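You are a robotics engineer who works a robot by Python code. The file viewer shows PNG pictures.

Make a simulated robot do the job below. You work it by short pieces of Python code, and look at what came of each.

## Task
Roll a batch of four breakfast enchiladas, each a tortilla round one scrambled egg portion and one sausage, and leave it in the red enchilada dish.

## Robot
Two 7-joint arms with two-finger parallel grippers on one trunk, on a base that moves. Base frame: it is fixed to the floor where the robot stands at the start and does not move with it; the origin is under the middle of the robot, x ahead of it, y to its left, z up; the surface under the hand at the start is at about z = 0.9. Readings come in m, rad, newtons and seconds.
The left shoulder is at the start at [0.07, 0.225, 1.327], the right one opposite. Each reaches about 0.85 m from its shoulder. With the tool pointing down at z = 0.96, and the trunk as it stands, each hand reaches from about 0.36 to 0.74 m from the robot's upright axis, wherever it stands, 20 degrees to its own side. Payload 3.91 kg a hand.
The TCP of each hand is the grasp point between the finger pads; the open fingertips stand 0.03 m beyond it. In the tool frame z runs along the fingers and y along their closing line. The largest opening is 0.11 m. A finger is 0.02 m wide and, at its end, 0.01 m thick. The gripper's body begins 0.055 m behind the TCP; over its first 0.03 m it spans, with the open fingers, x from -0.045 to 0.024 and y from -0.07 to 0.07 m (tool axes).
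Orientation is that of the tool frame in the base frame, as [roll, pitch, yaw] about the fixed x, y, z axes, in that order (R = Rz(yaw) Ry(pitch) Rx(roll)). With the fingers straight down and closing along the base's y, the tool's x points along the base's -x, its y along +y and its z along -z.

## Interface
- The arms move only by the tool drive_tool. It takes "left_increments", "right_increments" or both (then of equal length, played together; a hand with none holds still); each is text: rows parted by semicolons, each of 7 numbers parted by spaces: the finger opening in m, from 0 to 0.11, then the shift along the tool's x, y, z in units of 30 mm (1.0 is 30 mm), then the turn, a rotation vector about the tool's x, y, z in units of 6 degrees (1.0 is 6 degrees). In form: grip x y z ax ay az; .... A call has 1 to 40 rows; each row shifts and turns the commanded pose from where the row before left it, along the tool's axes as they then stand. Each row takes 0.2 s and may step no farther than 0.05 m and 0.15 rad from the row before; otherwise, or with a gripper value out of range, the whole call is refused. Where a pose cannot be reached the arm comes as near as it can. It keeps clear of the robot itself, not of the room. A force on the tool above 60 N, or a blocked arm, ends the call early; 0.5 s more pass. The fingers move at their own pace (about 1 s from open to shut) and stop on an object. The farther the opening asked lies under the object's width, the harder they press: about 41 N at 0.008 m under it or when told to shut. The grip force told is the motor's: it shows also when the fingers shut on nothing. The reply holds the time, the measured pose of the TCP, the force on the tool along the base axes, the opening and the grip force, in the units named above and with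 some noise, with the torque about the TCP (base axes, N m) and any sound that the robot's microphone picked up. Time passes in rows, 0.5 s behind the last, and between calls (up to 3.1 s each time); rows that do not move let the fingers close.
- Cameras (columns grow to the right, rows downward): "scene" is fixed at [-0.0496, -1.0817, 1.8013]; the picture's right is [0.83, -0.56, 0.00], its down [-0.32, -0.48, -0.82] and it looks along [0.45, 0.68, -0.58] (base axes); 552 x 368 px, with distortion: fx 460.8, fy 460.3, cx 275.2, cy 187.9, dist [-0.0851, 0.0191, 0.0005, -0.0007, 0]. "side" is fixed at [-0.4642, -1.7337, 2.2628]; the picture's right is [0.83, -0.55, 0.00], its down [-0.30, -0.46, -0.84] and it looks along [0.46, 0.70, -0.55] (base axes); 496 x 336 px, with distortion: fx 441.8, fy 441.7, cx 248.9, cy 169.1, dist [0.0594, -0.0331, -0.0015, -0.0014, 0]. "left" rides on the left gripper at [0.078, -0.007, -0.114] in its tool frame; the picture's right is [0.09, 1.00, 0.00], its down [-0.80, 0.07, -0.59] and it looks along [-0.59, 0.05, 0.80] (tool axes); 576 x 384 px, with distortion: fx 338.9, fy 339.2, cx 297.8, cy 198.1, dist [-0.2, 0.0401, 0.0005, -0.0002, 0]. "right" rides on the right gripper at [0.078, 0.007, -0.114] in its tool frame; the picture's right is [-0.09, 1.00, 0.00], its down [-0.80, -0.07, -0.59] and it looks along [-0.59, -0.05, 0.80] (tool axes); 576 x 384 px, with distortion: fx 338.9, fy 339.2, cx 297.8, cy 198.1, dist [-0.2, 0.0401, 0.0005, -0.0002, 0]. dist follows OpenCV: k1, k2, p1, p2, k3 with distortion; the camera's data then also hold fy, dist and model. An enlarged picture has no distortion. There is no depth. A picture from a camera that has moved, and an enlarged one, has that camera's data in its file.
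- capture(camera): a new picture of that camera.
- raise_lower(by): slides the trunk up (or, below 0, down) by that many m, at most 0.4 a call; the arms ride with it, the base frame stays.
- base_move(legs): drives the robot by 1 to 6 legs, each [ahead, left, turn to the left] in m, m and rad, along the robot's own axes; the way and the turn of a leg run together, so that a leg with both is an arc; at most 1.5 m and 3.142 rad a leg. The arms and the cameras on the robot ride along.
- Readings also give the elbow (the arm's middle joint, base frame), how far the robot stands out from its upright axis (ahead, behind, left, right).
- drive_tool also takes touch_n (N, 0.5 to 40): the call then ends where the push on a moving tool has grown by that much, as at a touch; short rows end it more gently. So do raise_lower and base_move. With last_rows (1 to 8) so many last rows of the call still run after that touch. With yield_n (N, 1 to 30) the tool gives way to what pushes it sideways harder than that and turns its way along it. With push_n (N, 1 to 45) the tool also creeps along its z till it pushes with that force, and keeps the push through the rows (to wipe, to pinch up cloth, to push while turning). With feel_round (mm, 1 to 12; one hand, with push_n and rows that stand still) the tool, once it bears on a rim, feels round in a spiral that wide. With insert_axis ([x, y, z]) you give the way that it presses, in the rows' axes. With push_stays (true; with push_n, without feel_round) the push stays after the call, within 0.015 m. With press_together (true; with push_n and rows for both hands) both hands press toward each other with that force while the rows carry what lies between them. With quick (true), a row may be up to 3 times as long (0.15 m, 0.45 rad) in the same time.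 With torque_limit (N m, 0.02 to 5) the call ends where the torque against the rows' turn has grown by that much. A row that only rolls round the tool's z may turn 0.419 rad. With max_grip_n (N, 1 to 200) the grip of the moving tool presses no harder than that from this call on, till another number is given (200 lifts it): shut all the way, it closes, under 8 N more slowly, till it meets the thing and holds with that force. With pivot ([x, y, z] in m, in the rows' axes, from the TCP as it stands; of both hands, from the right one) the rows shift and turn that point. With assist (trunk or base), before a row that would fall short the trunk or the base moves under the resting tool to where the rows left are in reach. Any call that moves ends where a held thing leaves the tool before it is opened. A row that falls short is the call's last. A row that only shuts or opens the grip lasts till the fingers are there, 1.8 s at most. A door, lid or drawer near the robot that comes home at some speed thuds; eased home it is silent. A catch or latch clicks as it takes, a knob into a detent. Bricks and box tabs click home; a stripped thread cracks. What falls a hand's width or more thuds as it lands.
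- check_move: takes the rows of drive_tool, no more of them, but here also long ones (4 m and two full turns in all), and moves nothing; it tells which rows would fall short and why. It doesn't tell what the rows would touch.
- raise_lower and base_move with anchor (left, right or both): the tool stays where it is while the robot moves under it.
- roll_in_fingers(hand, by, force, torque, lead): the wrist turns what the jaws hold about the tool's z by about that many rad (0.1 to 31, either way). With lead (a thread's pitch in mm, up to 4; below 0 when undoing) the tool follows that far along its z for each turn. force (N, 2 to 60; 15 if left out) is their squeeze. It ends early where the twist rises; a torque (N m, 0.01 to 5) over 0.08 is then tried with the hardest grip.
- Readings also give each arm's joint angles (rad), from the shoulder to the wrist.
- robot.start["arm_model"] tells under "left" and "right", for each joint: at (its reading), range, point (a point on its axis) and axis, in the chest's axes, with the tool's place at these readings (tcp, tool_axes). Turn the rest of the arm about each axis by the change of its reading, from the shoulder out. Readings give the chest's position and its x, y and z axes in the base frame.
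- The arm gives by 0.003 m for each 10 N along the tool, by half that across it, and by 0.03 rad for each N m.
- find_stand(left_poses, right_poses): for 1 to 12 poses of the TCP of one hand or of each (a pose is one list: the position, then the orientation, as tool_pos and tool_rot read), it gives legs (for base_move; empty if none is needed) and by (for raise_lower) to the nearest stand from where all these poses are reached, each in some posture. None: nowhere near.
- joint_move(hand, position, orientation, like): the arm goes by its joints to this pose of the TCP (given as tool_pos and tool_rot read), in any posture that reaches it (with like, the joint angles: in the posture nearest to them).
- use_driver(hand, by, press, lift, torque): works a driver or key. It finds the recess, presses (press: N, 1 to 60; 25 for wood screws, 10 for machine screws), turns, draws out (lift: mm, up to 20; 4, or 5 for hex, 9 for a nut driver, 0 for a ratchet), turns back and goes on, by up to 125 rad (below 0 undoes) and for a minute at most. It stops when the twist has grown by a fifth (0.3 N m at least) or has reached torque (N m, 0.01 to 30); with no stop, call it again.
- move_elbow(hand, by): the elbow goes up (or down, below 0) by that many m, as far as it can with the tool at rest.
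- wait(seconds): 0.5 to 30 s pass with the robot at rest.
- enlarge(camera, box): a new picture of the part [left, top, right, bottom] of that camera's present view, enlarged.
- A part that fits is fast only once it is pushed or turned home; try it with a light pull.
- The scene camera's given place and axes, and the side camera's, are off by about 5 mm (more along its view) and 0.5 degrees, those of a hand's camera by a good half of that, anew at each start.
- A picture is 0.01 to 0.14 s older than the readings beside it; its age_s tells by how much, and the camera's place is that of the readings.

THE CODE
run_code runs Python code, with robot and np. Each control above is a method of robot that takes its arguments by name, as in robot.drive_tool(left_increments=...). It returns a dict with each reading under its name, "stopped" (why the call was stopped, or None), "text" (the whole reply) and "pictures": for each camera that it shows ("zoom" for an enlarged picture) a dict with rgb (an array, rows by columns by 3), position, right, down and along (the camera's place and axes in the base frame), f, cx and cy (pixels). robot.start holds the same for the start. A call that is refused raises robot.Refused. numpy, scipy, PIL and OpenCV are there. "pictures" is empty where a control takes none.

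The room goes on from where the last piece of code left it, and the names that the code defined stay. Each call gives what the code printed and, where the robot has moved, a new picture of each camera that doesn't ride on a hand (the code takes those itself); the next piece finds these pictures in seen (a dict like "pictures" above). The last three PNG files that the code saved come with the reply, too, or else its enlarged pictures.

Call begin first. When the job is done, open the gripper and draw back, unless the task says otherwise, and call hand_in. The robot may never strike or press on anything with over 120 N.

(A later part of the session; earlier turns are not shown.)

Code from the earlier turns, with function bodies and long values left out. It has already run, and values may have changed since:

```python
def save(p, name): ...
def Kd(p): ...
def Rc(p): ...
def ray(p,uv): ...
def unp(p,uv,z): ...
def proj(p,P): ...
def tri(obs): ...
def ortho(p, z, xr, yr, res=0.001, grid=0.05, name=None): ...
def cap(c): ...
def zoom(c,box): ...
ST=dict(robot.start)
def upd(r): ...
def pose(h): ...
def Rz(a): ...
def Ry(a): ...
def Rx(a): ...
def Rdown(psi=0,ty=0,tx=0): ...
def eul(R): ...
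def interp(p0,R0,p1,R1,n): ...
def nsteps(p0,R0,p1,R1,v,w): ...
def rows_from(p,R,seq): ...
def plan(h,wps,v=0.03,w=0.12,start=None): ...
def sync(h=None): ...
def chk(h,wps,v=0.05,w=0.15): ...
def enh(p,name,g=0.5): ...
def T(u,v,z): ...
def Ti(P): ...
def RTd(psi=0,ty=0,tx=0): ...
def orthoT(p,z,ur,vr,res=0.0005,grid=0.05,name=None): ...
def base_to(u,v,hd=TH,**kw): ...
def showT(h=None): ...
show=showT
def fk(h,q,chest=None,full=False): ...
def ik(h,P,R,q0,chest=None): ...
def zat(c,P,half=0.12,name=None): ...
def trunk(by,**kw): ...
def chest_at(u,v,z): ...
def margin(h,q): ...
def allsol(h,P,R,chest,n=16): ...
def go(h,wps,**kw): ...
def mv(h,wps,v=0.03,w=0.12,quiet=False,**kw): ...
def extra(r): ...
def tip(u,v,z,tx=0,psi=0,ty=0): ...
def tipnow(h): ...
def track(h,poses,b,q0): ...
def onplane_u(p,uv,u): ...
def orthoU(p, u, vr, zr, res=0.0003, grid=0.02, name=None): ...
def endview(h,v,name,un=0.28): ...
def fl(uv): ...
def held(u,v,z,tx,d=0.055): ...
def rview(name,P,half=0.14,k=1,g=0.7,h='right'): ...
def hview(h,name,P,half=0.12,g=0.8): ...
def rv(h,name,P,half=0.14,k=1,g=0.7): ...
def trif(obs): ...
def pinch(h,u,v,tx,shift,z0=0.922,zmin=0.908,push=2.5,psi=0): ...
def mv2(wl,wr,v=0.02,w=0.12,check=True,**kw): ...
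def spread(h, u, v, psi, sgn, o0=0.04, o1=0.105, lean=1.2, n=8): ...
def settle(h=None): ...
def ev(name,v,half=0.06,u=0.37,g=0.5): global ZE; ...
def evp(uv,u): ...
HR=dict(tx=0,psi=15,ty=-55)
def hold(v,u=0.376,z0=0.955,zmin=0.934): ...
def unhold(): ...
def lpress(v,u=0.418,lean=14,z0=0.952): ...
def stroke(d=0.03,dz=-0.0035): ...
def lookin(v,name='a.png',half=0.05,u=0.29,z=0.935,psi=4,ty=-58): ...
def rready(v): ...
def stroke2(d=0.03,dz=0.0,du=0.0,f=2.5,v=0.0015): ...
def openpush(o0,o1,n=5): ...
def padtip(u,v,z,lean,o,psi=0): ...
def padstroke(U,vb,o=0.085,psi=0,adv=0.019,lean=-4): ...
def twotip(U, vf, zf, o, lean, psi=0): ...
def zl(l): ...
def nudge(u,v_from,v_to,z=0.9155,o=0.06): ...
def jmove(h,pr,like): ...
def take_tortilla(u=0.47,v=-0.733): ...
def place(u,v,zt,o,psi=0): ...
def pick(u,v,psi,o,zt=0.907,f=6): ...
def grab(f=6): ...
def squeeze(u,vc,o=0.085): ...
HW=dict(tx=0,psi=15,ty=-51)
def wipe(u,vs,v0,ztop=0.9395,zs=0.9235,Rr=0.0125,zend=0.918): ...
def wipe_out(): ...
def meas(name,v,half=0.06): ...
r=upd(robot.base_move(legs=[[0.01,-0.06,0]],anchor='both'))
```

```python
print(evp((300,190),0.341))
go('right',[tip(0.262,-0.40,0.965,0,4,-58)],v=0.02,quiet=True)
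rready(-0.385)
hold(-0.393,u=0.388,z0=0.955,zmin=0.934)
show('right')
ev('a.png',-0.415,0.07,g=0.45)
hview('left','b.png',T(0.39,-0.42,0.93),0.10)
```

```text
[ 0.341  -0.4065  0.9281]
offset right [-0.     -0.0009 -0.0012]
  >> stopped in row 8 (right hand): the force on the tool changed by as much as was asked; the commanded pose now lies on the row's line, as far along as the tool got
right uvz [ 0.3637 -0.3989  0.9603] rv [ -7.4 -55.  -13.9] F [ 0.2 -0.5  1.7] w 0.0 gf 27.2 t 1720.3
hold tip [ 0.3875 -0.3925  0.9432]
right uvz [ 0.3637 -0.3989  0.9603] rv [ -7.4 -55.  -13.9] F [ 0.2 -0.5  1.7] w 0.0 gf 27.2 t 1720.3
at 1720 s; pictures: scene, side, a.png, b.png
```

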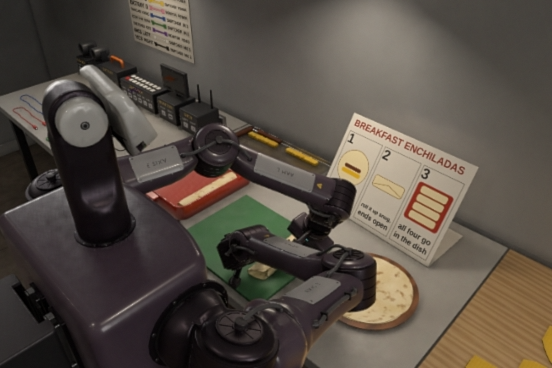

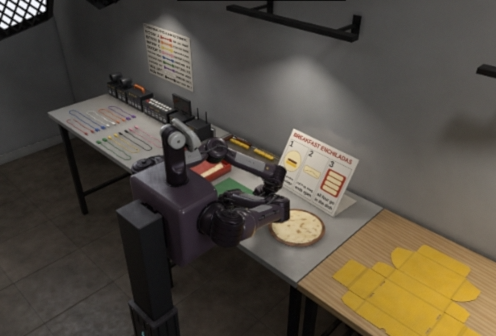

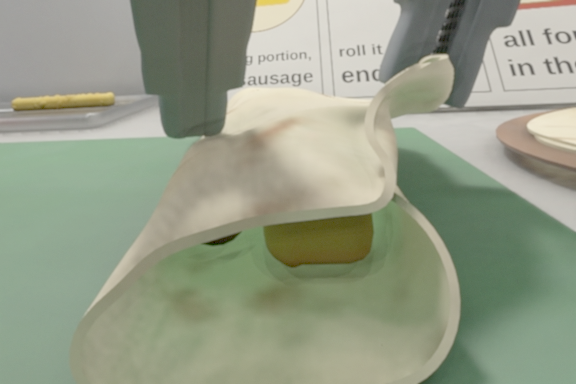

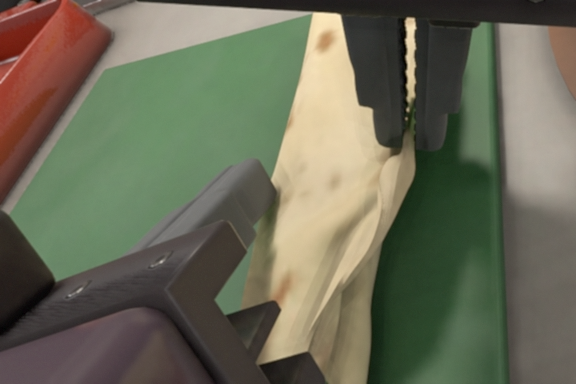

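```python
settle()
tl=tipnow('left'); tr=tipnow('right')
mv2([tip(tl[0],tl[1]-0.011,tl[2]-0.001,-23)],[tip(tr[0],tr[1]-0.011,tr[2]-0.001,**HR)],v=0.002,touch_n=6)
ev('a.png',-0.425,0.07,g=0.45)
mv2([tip(tl[0],tl[1]-0.022,tl[2]-0.003,-23)],[tip(tr[0],tr[1]-0.022,tr[2]-0.001,**HR)],v=0.002,touch_n=6)
print(tipnow('right'),tipnow('left'))
ev('b.png',-0.435,0.07,g=0.45)
orthoT(cap('left'),0.926,(0.30,0.50),(-0.52,-0.35),res=0.0003,grid=0.01,name='c.png')
```

```text
offset left [ 0.0028 -0.0015  0.0002]
offset right [-0.0006  0.0005  0.0007]
left uvz [ 0.4046 -0.4896  0.9689] rv [-23.1  -0.2  -0.2] F [ 0.9  0.8 -0.1] w 0.0032 gf 18.0 t 1722.4
right uvz [ 0.364  -0.4081  0.9605] rv [ -7.5 -55.  -13.9] F [-0.   0.3  3.3] w 0.0 gf 27.3 t 1722.4
left uvz [ 0.4044 -0.5013  0.9676] rv [-23.1  -0.3  -0.2] F [-0.6  1.1  0. ] w 0.0032 gf 18.6 t 1724.0
right uvz [ 0.3641 -0.4187  0.9614] rv [ -7.4 -55.1 -13.8] F [-0.4  1.6  5.5] w 0.0 gf 27.4 t 1724.0
[ 0.3879 -0.4123  0.9444] [ 0.4045 -0.4896  0.94  ]
at 1724 s; pictures: scene, side, a.png, b.png, c.png
```

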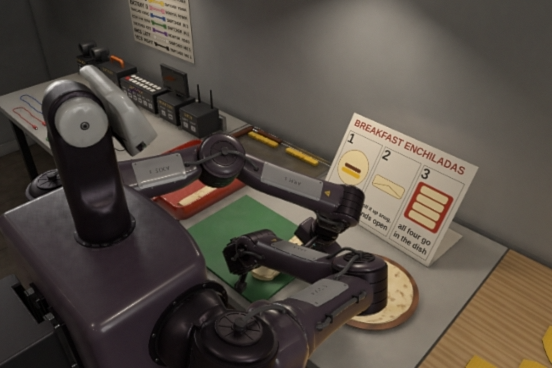

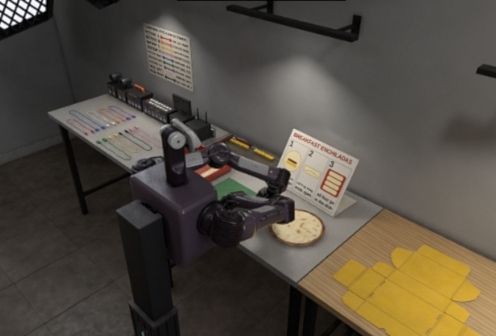

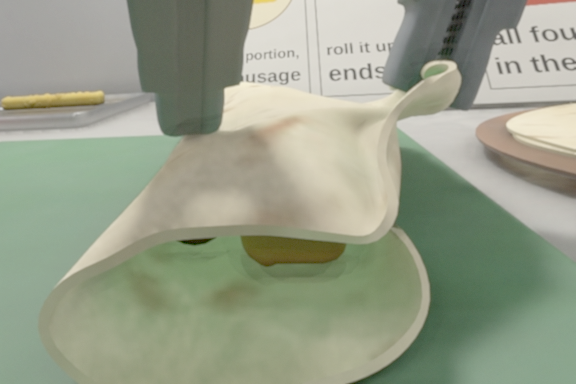

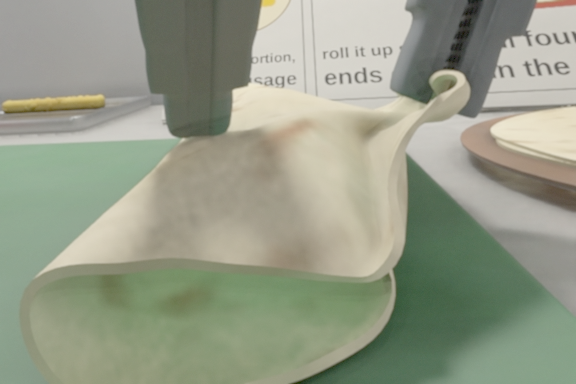

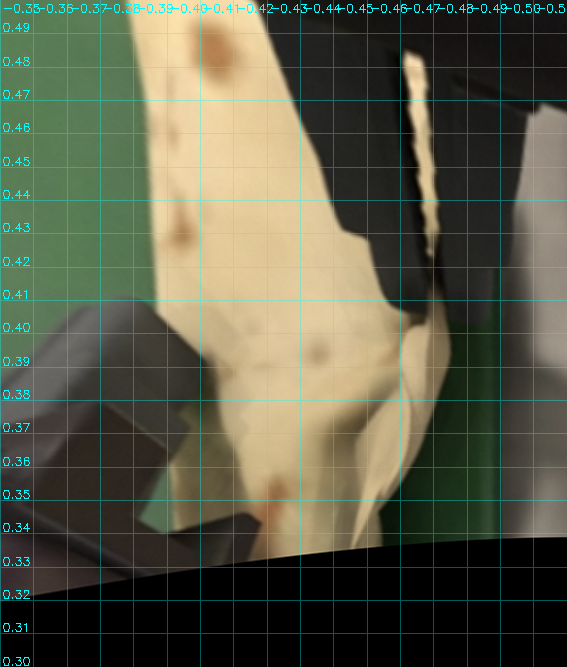

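```python
unhold()
mv('left',[tip(0.404,-0.489,0.932,-23)],v=0.003,touch_n=3)
go('right',[tip(0.27,-0.425,0.975,0,6,-58)],v=0.02,quiet=True)
lookin(-0.43,'a.png',0.08,u=0.262,psi=4)
ev('b.png',-0.425,0.04,g=0.4)
orthoT(cap('left'),0.926,(0.30,0.50),(-0.52,-0.35),res=0.0003,grid=0.01,name='c.png')
```

```text
left uvz [ 0.4031 -0.5023  0.9601] rv [-23.1  -0.2  -0.2] F [ 0.6  0.5 -0.6] w 0.0032 gf 17.9 t 1727.0
cam [ 0.099 -0.436  0.943]
at 1729 s; pictures: scene, side, a.png, b.png, c.png
```

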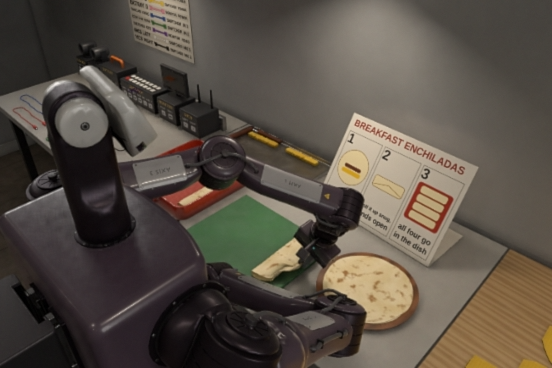

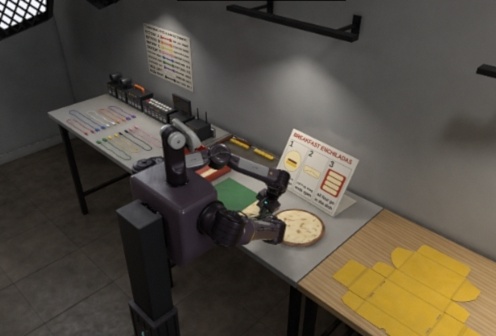

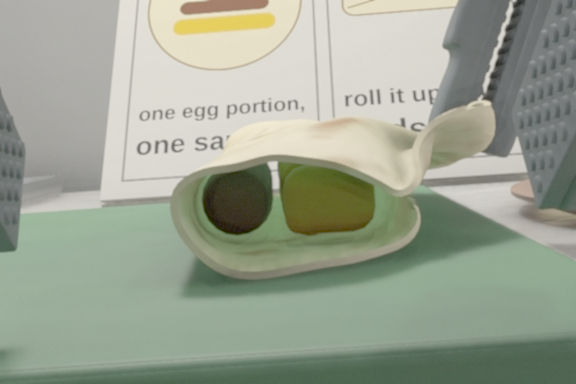

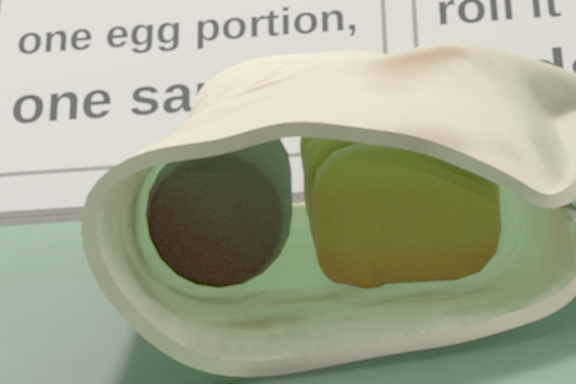

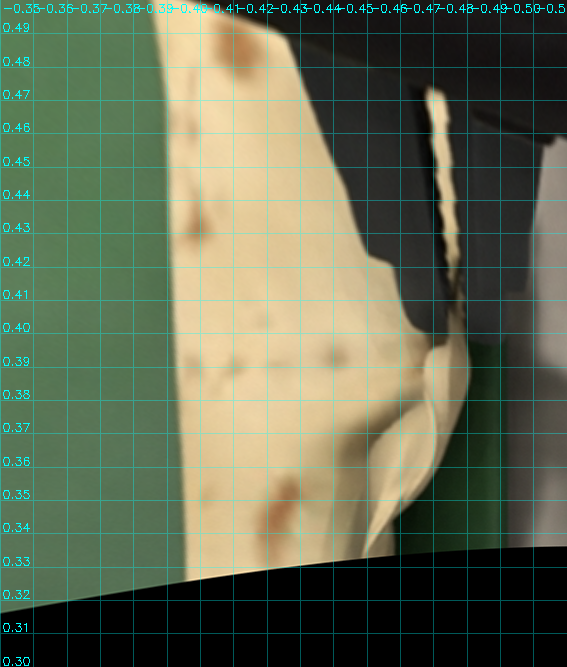

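```python
settle('left')
mv('left',[tip(0.403,-0.485,0.926,-23)],v=0.003,touch_n=3)
mv('left',[(None,None,0.014,1),(None,None,0.014,2),tip(0.403,-0.503,0.955,-23)],v=0.008,max_grip_n=200)
go('left',[tip(0.403,-0.46,0.99,0)],v=0.02,quiet=True)
ev('a.png',-0.44,0.08,g=0.45)
orthoT(cap('left'),0.926,(0.29,0.52),(-0.53,-0.35),res=0.0004,grid=0.01,name='c.png')
zat('scene',T(0.40,-0.43,0.93),0.14,'b.png')
```

```text
offset left [-0.0008 -0.0011  0.0008]
left uvz [ 0.4015 -0.4976  0.9543] rv [-23.   -0.3  -0.2] F [-0.   0.8 -0.6] w 0.0032 gf 17.6 t 1730.9
left uvz [ 0.4017 -0.5148  0.9847] rv [-23.   -0.2  -0.2] F [ 0.3 -0.1  0.4] w 0.0146 gf 0.0 t 1733.5
at 1735 s; pictures: scene, side, a.png, c.png, b.png
```

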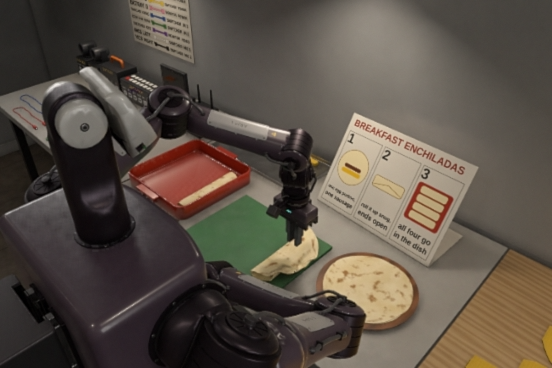

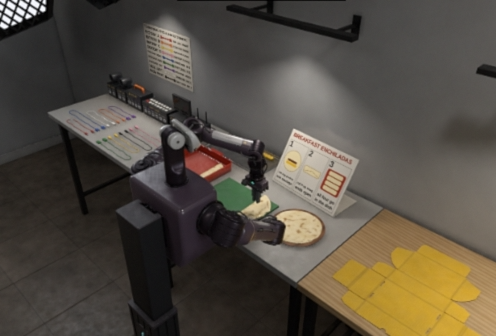

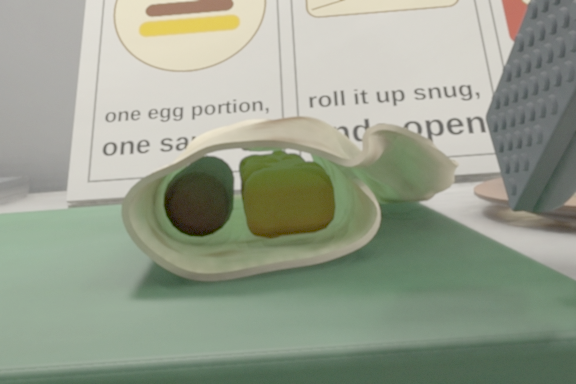

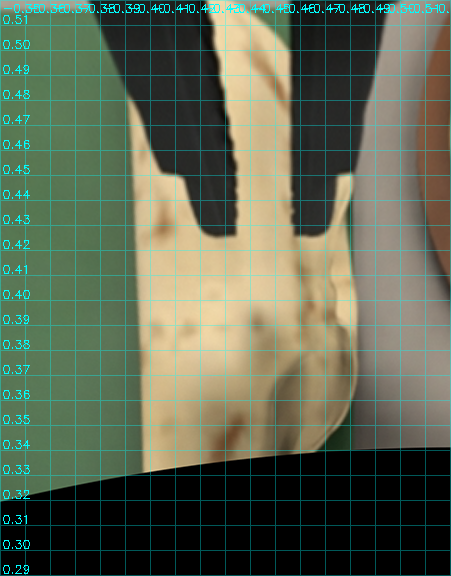

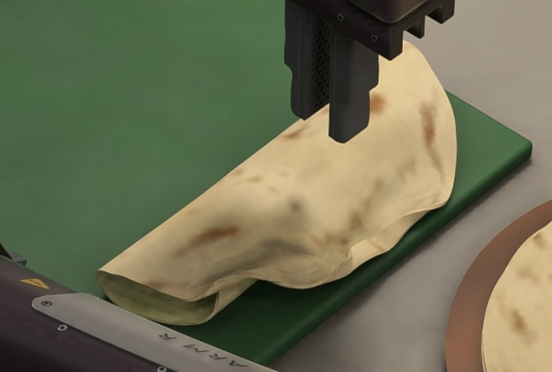

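```python
go('left',[tip(0.44,-0.44,1.05,0)+(0.11,),(None,None,0.11,2)],v=0.03,quiet=True,max_grip_n=200)
z=cap('left')
orthoT(z,0.926,(0.28,0.55),(-0.53,-0.35),res=0.0004,grid=0.01,name='c.png')
hview('left','b.png',T(0.41,-0.44,0.93),0.14)
ev('a.png',-0.475,0.04,g=0.45)
```

```text
at 1737 s; pictures: scene, side, c.png, b.png, a.png
```

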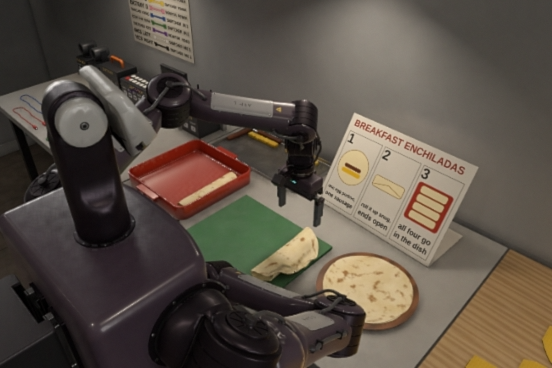

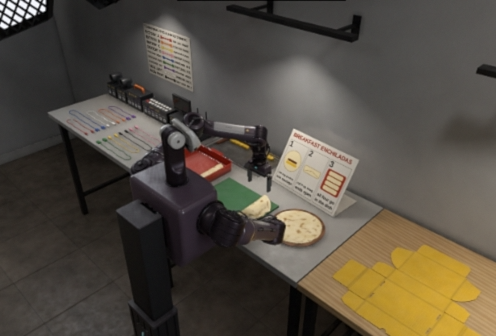

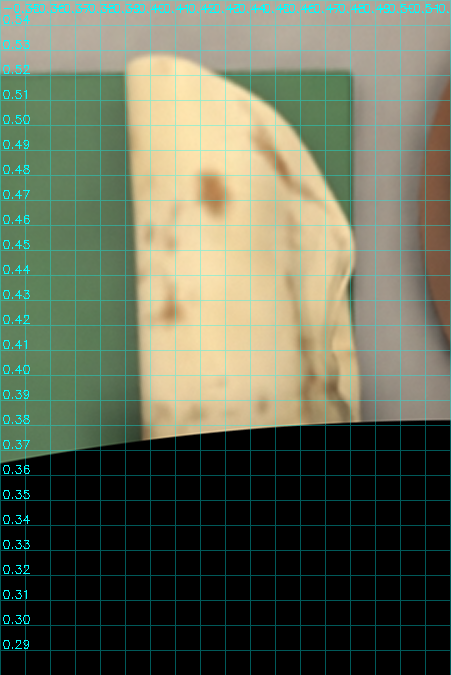

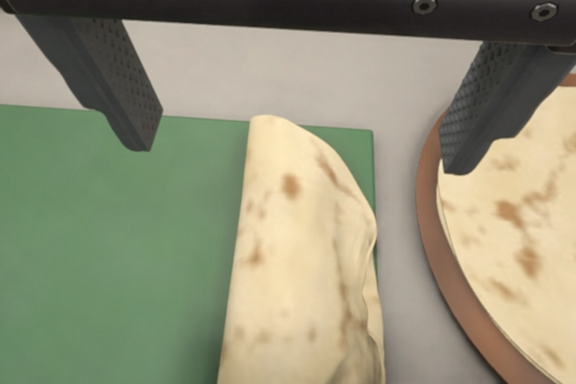

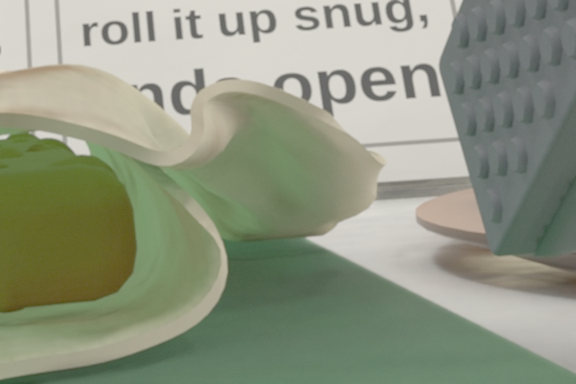

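```python
U=0.414; V=-0.437
go('left',[tip(U,V,0.97,3.5,2.5)+(0.072,),(None,None,0.072,2),tip(U,V,0.95,3.5,2.5)],v=0.02,quiet=True,max_grip_n=200)
settle('left')
mv('left',[tip(U,V,0.938,3.5,2.5)],v=0.005,touch_n=3)
ev('a.png',-0.44,0.08,g=0.45)
mv('left',[tip(U,V,0.9185,3.5,2.5)],v=0.003,touch_n=3)
print(tipnow('left'))
ev('b.png',-0.44,0.08,g=0.45)
hview('left','c.png',T(0.41,-0.44,0.93),0.10)
```

```text
offset left [-0.0013  0.0004 -0.0005]
left uvz [ 0.4136 -0.4361  0.969 ] rv [ 3.5 -0.  -2.6] F [-0.4 -0.5 -0.3] w 0.0719 gf 0.0 t 1740.4
left uvz [ 0.4143 -0.4358  0.9488] rv [ 3.5 -0.  -2.6] F [ 0.1 -0.4  0.3] w 0.0719 gf 0.1 t 1742.3
[ 0.4143 -0.4376  0.9189]
at 1742 s; pictures: scene, side, a.png, b.png, c.png
```

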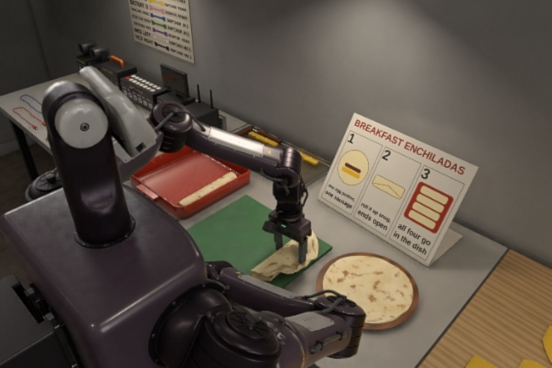

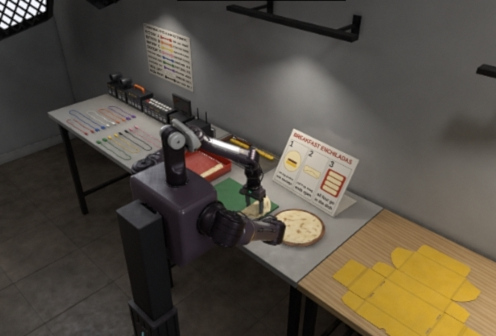

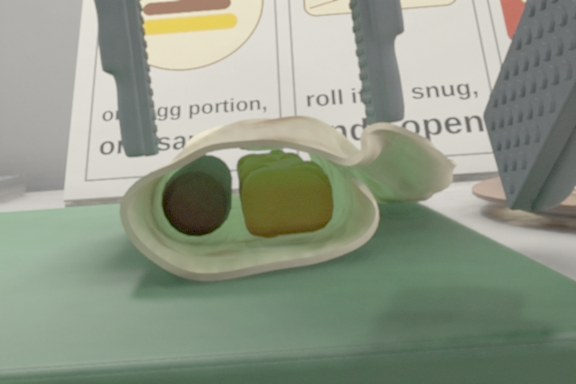

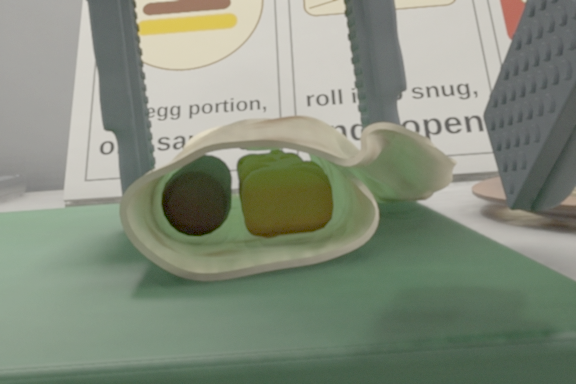

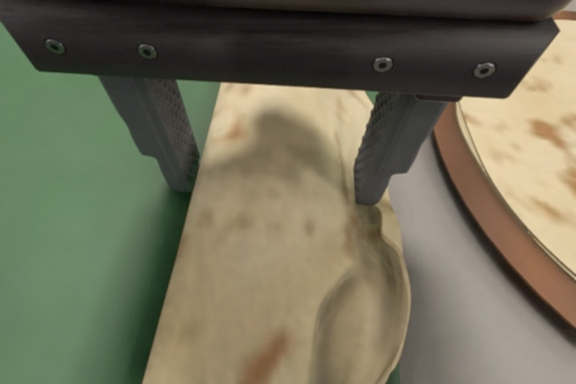

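```python
mv('left',[(None,None,0.02,1),(None,None,0.02,3)],max_grip_n=8)
ev('a.png',-0.44,0.08,g=0.45)
mv('left',[tip(U,V,0.95,3.5,2.5)],v=0.005)
ZE=hview('right','b.png',T(0.37,-0.44,0.945),0.08,0.45)
zat('scene',T(0.41,-0.44,0.95),0.14,'c.png')
```

```text
left uvz [ 0.4145 -0.4362  0.9488] rv [ 3.5 -0.1 -2.6] F [-0.5  0.5  0.2] w 0.0522 gf 6.9 t 1744.8
left uvz [ 0.4132 -0.4362  0.981 ] rv [ 3.5 -0.1 -2.7] F [-0.8 -0.7 -2.7] w 0.0522 gf 6.3 t 1746.7
at 1747 s; pictures: scene, side, a.png, b.png, c.png
```

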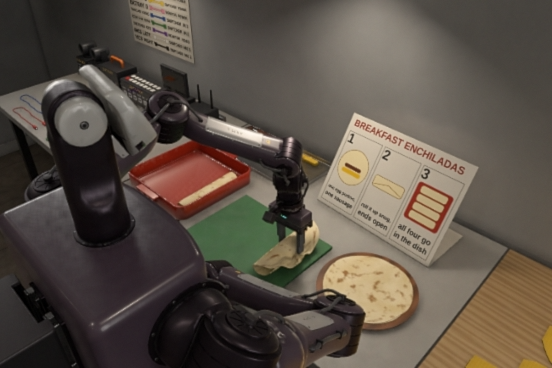

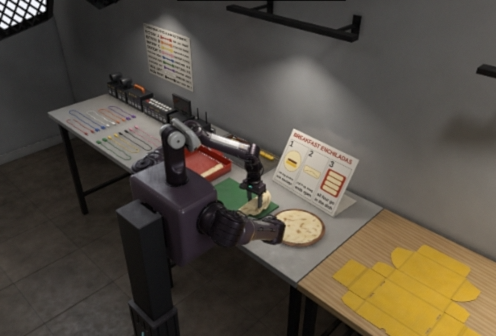

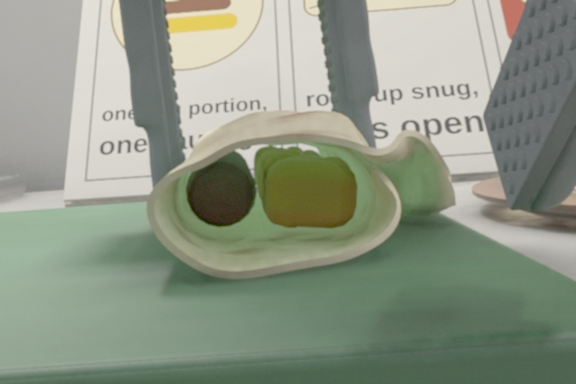

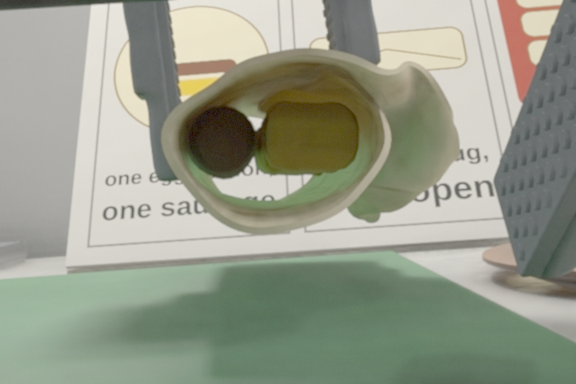

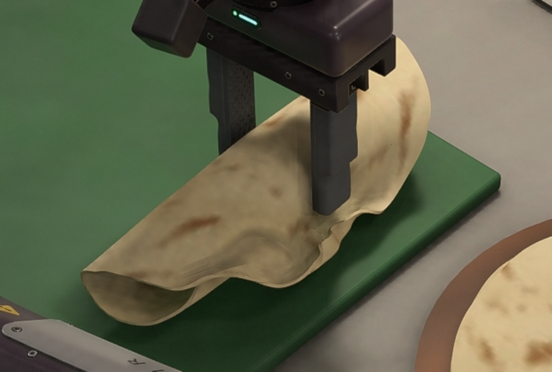

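```python
go('left',[tip(0.41,-0.40,0.965,0,0),tip(0.41,-0.30,0.965,-20,0)],v=0.012,w=0.06)
lookin(-0.325,'a.png',0.08,u=0.262,psi=0)
settle('left')
mv('left',[tip(0.41,-0.30,0.951,-20,0)],v=0.004,touch_n=3)
ZE=hview('right','a.png',T(0.37,-0.325,0.935),0.08,0.45)
mv('left',[tip(0.41,-0.313,0.942,-20,0),tip(0.41,-0.325,0.934,-20,0)],v=0.003,touch_n=4)
ZE=hview('right','b.png',T(0.37,-0.325,0.935),0.08,0.45)
zat('scene',T(0.41,-0.33,0.94),0.14,'c.png')
```

```text
left uvz [ 0.4095 -0.3103  0.9948] rv [-20.   -0.3  -0.1] F [ 0.7 -0.7 -0.7] w 0.0519 gf 5.8 t 1749.6
NOT MOVED: right hand would fall short: row 3 (row 3: the arm would meet the robot's body; short by 0.019 m and 0.017 rad; the last pose is in reach with the trunk moved by -0.1 m; with assist the robot looks for a place from which the rows are in reach)
Traceback (most recent call last):
  File "code286", line 2, in <module>
    lookin(-0.325,'a.png',0.08,u=0.262,psi=0)
    ~~~~~~^^^^^^^^^^^^^^^^^^^^^^^^^^^^^^^^^^^
  File "code169", line 2, in lookin
    go('right',[tip(u,v-0.004,z+0.04,0,psi,ty)+(0.09,),tip(u,v-0.004,z,0,psi,ty)],v=0.02,quiet=True,max_grip_n=200)
    ~~^^^^^^^^^^^^^^^^^^^^^^^^^^^^^^^^^^^^^^^^^^^^^^^^^^^^^^^^^^^^^^^^^^^^^^^^^^^^^^^^^^^^^^^^^^^^^^^^^^^^^^^^^^^^^
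  File "code21", line 6, in go
    print('NOT MOVED:',r['text']); raise RuntimeError('unreachable')
                                   ^^^^^^^^^^^^^^^^^^^^^^^^^^^^^^^^^
RuntimeError: unreachable
at 1750 s; pictures: scene, side
```

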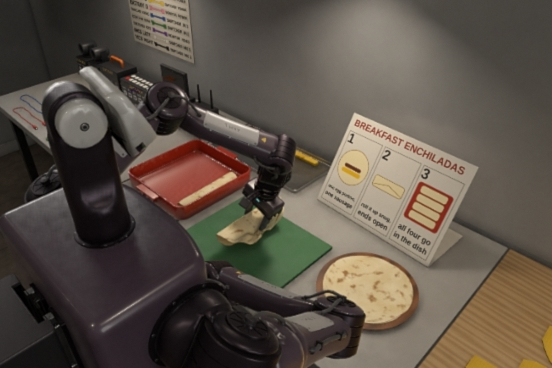

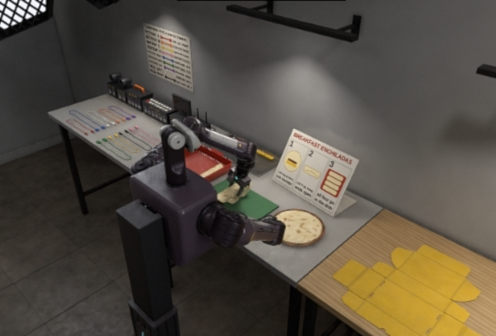

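```python
r=upd(robot.base_move(legs=[[-0.01,0.085,0]],anchor='left')); extra(r)
upd(robot.wait(seconds=0.5)); sync(); show()
print(Ti(list(ST['robot x, y, heading'][:2])+[0]))
lookin(-0.33,'a.png',0.08,u=0.262,psi=2)
settle('left')
mv('left',[tip(0.41,-0.30,0.951,-20,0)],v=0.004,touch_n=3)
ZE=hview('right','a.png',T(0.37,-0.325,0.935),0.08,0.45)
mv('left',[tip(0.41,-0.313,0.942,-20,0),tip(0.41,-0.325,0.935,-20,0)],v=0.003,touch_n=4)
ZE=hview('right','b.png',T(0.37,-0.325,0.935),0.08,0.45)
zat('scene',T(0.41,-0.33,0.94),0.14,'c.png')
```

```text
left uvz [ 0.4093 -0.3114  0.9942] rv [-20.   -0.3  -0.1] F [-0.4 -0.2 -1.8] w 0.052 gf 5.5 t 1753.0
right uvz [ 0.2264 -0.3503  0.9513] rv [ -2.  -58.   -3.7] F [ 0.1 -0.2  0.2] w 0.0906 gf 0.1 t 1753.0
[-0.17177832 -0.47772471  0.        ]
cam [ 0.1   -0.334  0.943]
offset left [0.     0.0001 0.    ]
left uvz [ 0.4101 -0.3117  0.9779] rv [-20.   -0.3  -0.3] F [ 0.6  0.2 -2.2] w 0.0517 gf 5.1 t 1756.7
left uvz [ 0.4104 -0.3345  0.9622] rv [-20.1  -0.2  -0.2] F [-0.3 -0.6 -1. ] w 0.0516 gf 4.6 t 1760.1
at 1760 s; pictures: scene, side, a.png, b.png, c.png
```

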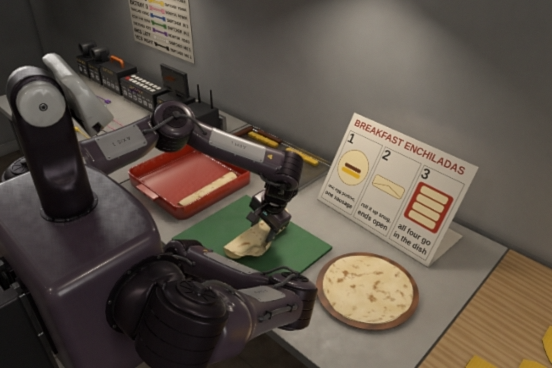

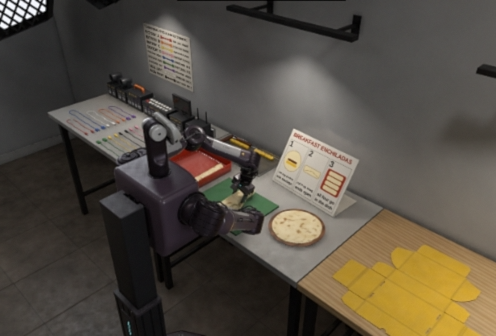

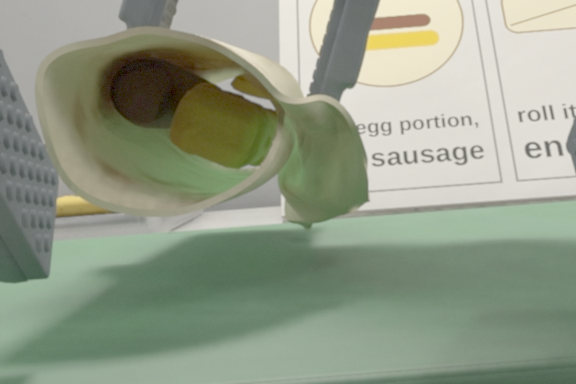

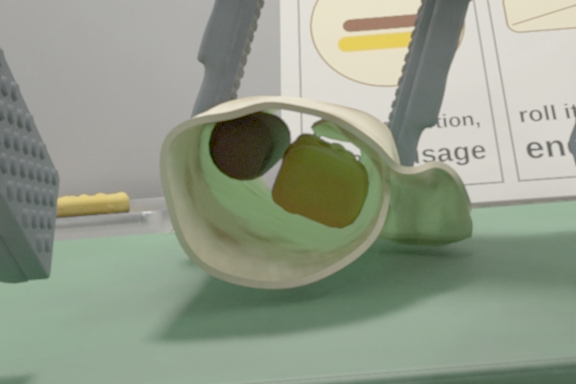

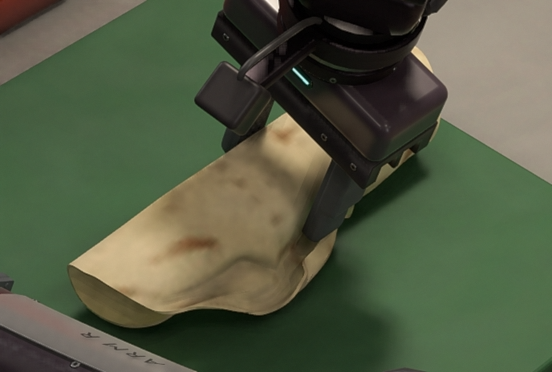

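```python
go('left',[tip(0.41,-0.325,0.965,-20,0),tip(0.41,-0.295,0.968,-38,0)],v=0.008,w=0.05)
ZE=hview('right','a.png',T(0.37,-0.32,0.94),0.08,0.45)
settle('left')
mv('left',[tip(0.41,-0.295,0.956,-38,0),tip(0.41,-0.308,0.947,-38,0),tip(0.41,-0.322,0.940,-38,0)],v=0.003,touch_n=4)
ZE=hview('right','b.png',T(0.37,-0.32,0.935),0.08,0.45)
zat('scene',T(0.41,-0.33,0.94),0.14,'c.png')
```

```text
left uvz [ 0.4099 -0.3124  0.9905] rv [-37.7  -0.2   0.2] F [ 0.3 -0.1 -1. ] w 0.0513 gf 7.1 t 1762.8
offset left [-0.0005  0.0008 -0.0007]
  >> left hand out of reach, approached as far as the arm can: row 10 (row 10: joint 3, 5 at its end (1 is at the shoulder); short by 0.004 m and 0.017 rad)
left uvz [ 0.409  -0.3229  0.9713] rv [-37.4  -0.5   0.1] F [ 0.1  0.4 -1.6] w 0.051 gf 6.7 t 1765.9
at 1766 s; pictures: scene, side, a.png, b.png, c.png
```

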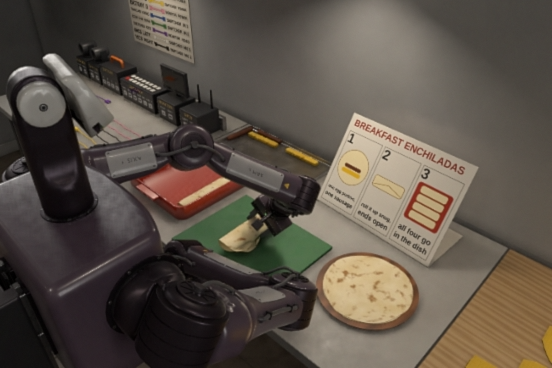

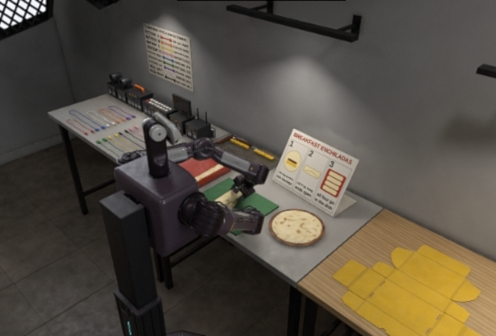

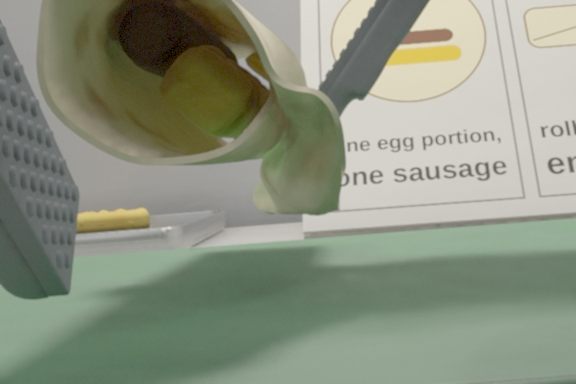

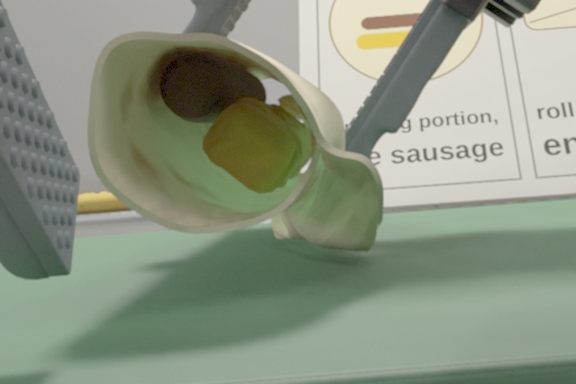

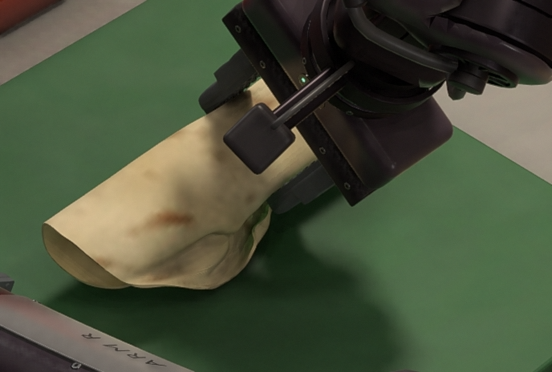

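```python
r=upd(robot.base_move(legs=[[0.0,-0.06,0]],anchor='left')); extra(r)
upd(robot.wait(seconds=0.5)); sync(); show()
print(Ti(list(ST['robot x, y, heading'][:2])+[0]), tipnow('left'))
try:
    lookin(-0.35,'a.png',0.08,u=0.262,psi=6)
except Exception as e: print(e)
settle('left')
t=tipnow('left')
mv('left',[tip(0.41,t[1]-0.012,0.941,-37,0),tip(0.41,t[1]-0.026,0.936,-34,0)],v=0.003,touch_n=4)
ZE=hview('right','b.png',T(0.37,-0.33,0.935),0.08,0.45)
zat('scene',T(0.41,-0.33,0.94),0.14,'c.png')
```

```text
left uvz [ 0.4081 -0.3219  0.9711] rv [-37.4  -0.5   0.1] F [-0.3  0.3 -1.9] w 0.051 gf 6.1 t 1768.5
right uvz [ 0.2368 -0.3941  0.9498] rv [ -1.3 -58.   -1.9] F [0.5 0.3 0.7] w 0.0906 gf 0.0 t 1768.5
[-0.1676439  -0.53667245  0.        ] [ 0.4084 -0.3036  0.9473]
cam [ 0.1   -0.364  0.945]
offset left [ 0.0009 -0.0004  0.0009]
left uvz [ 0.4111 -0.3471  0.9623] rv [-33.9   0.1   0.2] F [-0.6  0.2 -1.9] w 0.051 gf 6.2 t 1772.8
at 1773 s; pictures: scene, side, a.png, b.png, c.png
```

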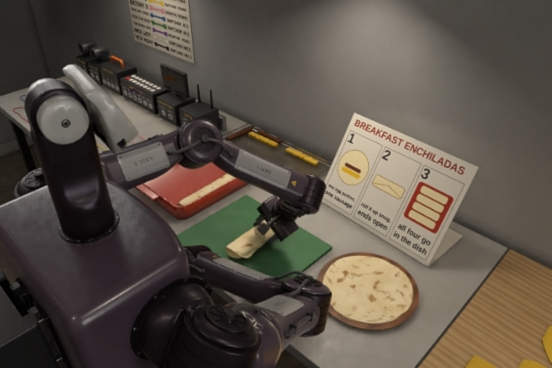

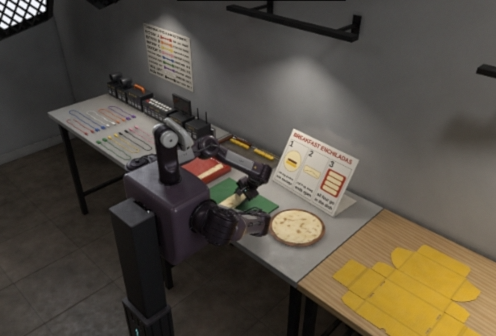

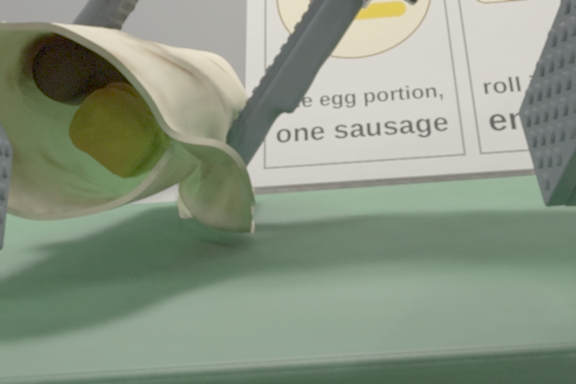

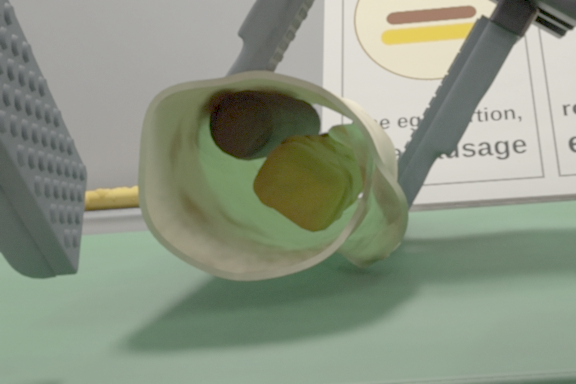

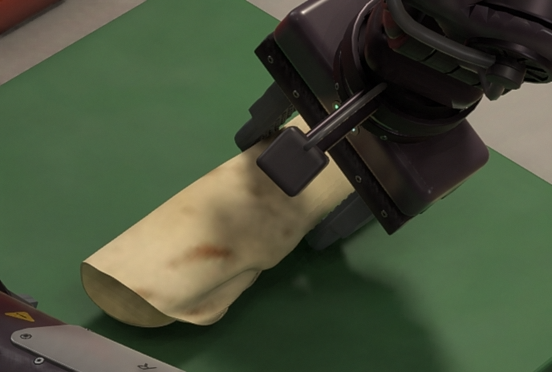

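```python
mv('left',[tip(0.41,-0.340,0.9315,-28,0),tip(0.41,-0.351,0.926,-18,0)],v=0.003,w=0.04,touch_n=5)
ZE=hview('right','a.png',T(0.37,-0.35,0.935),0.08,0.45)
mv('left',[tip(0.41,-0.359,0.9215,-8,0),tip(0.41,-0.364,0.9195,0,0)],v=0.003,w=0.04,touch_n=5)
print(tipnow('left'))
ZE=hview('right','b.png',T(0.37,-0.355,0.935),0.08,0.45)
zat('scene',T(0.41,-0.36,0.94),0.14,'c.png')
```

```text
left uvz [ 0.4102 -0.359   0.9563] rv [-17.9  -0.2  -0.1] F [0.2 1.2 1.5] w 0.051 gf 6.4 t 1774.9
left uvz [ 0.4096 -0.3644  0.951 ] rv [ 0.1 -0.4 -0. ] F [0.9 0.  2.5] w 0.0509 gf 6.1 t 1777.2
[ 0.4098 -0.3645  0.921 ]
at 1777 s; pictures: scene, side, a.png, b.png, c.png
```

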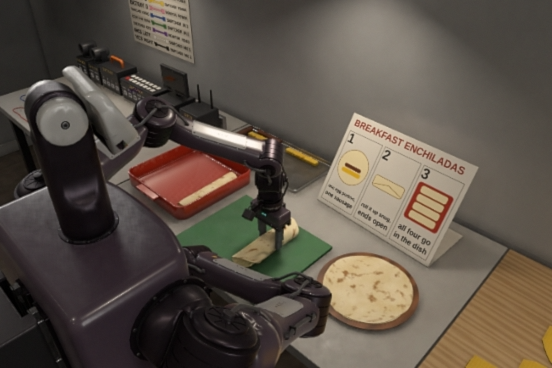

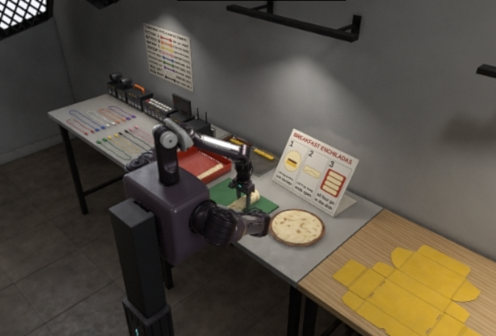

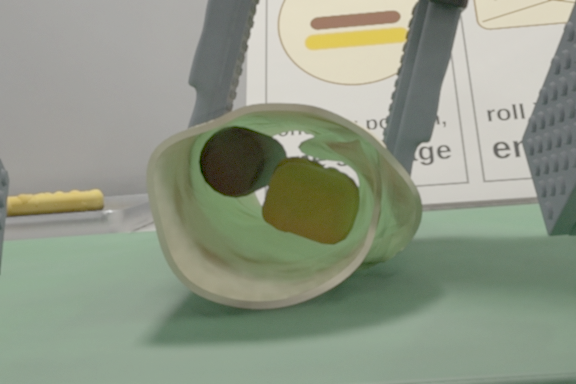

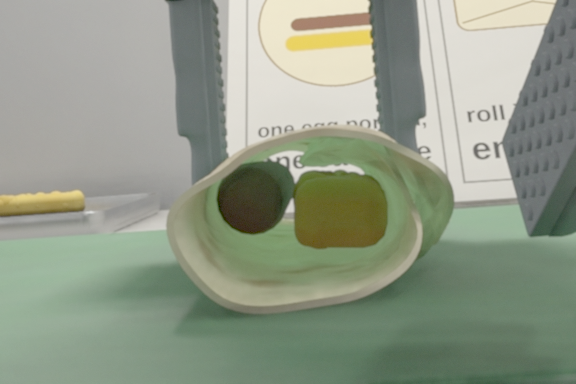

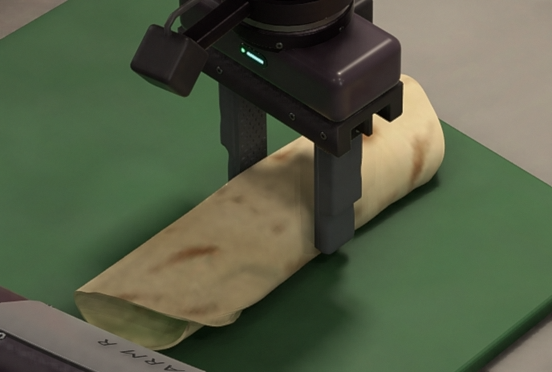

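```python
mv('left',[(None,None,0.07,1),(None,None,0.07,3)],max_grip_n=200)
ZE=hview('right','a.png',T(0.37,-0.365,0.93),0.06,0.45)
hview('left','b.png',T(0.41,-0.365,0.93),0.12)
zat('scene',T(0.41,-0.36,0.94),0.14,'c.png')
```

```text
left uvz [ 0.4104 -0.3645  0.9511] rv [ 0.1 -0.3 -0. ] F [ 0.2  0.5 -0.9] w 0.0702 gf 0.0 t 1778.9
at 1779 s; pictures: scene, side, a.png, b.png, c.png
```

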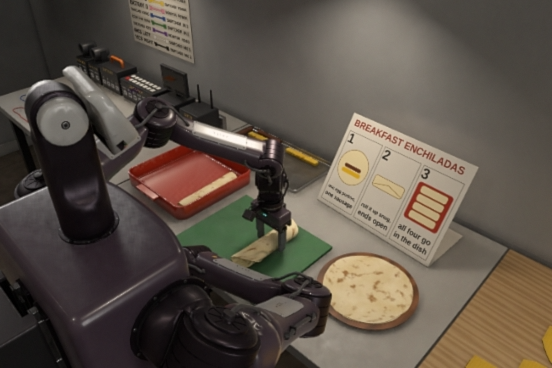

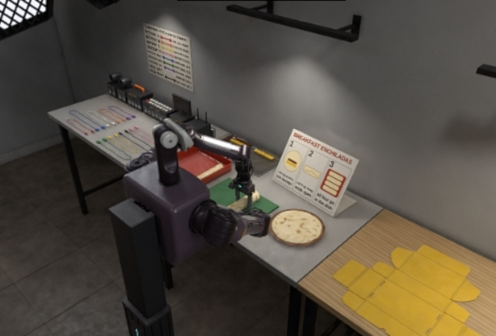

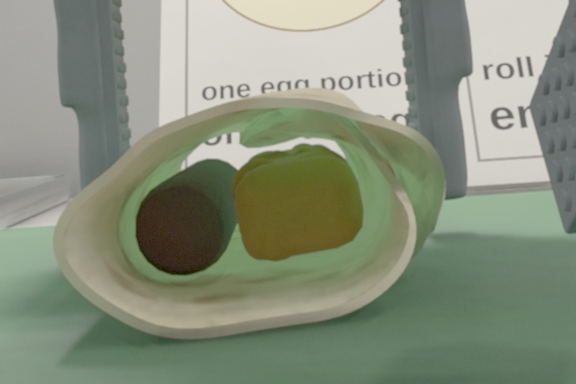

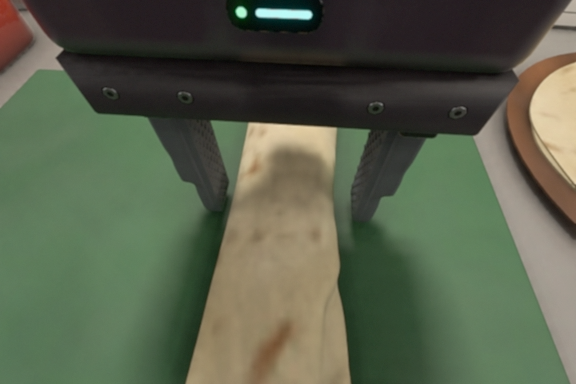

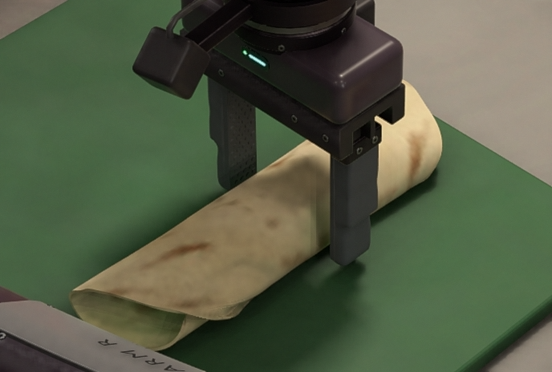

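```python
mv('left',[tip(0.412,-0.3615,0.9168,3,0)],v=0.002,touch_n=3)
print(tipnow('left'))
mv('left',[(None,None,0.02,1),(None,None,0.02,3)],max_grip_n=8)
ZE=hview('right','a.png',T(0.37,-0.365,0.93),0.06,0.45)
mv('left',[tip(0.412,-0.3615,0.952,3,0)],v=0.005)
ZE=hview('right','b.png',T(0.37,-0.365,0.945),0.08,0.45)
zat('scene',T(0.41,-0.36,0.95),0.14,'c.png')
```

```text
left uvz [ 0.4132 -0.3604  0.9472] rv [ 3.  -0.3 -0. ] F [ 0.8  0.4 -0.2] w 0.0702 gf 0.0 t 1779.9
[ 0.4134 -0.3619  0.9172]
left uvz [ 0.4133 -0.36    0.947 ] rv [ 3.1 -0.2 -0.1] F [-0.9  0.3  0. ] w 0.0508 gf 10.6 t 1782.6
left uvz [ 0.4136 -0.3602  0.9822] rv [ 3.1 -0.2 -0.1] F [ 0.   0.1 -1.5] w 0.051 gf 10.0 t 1784.6
at 1785 s; pictures: scene, side, a.png, b.png, c.png
```

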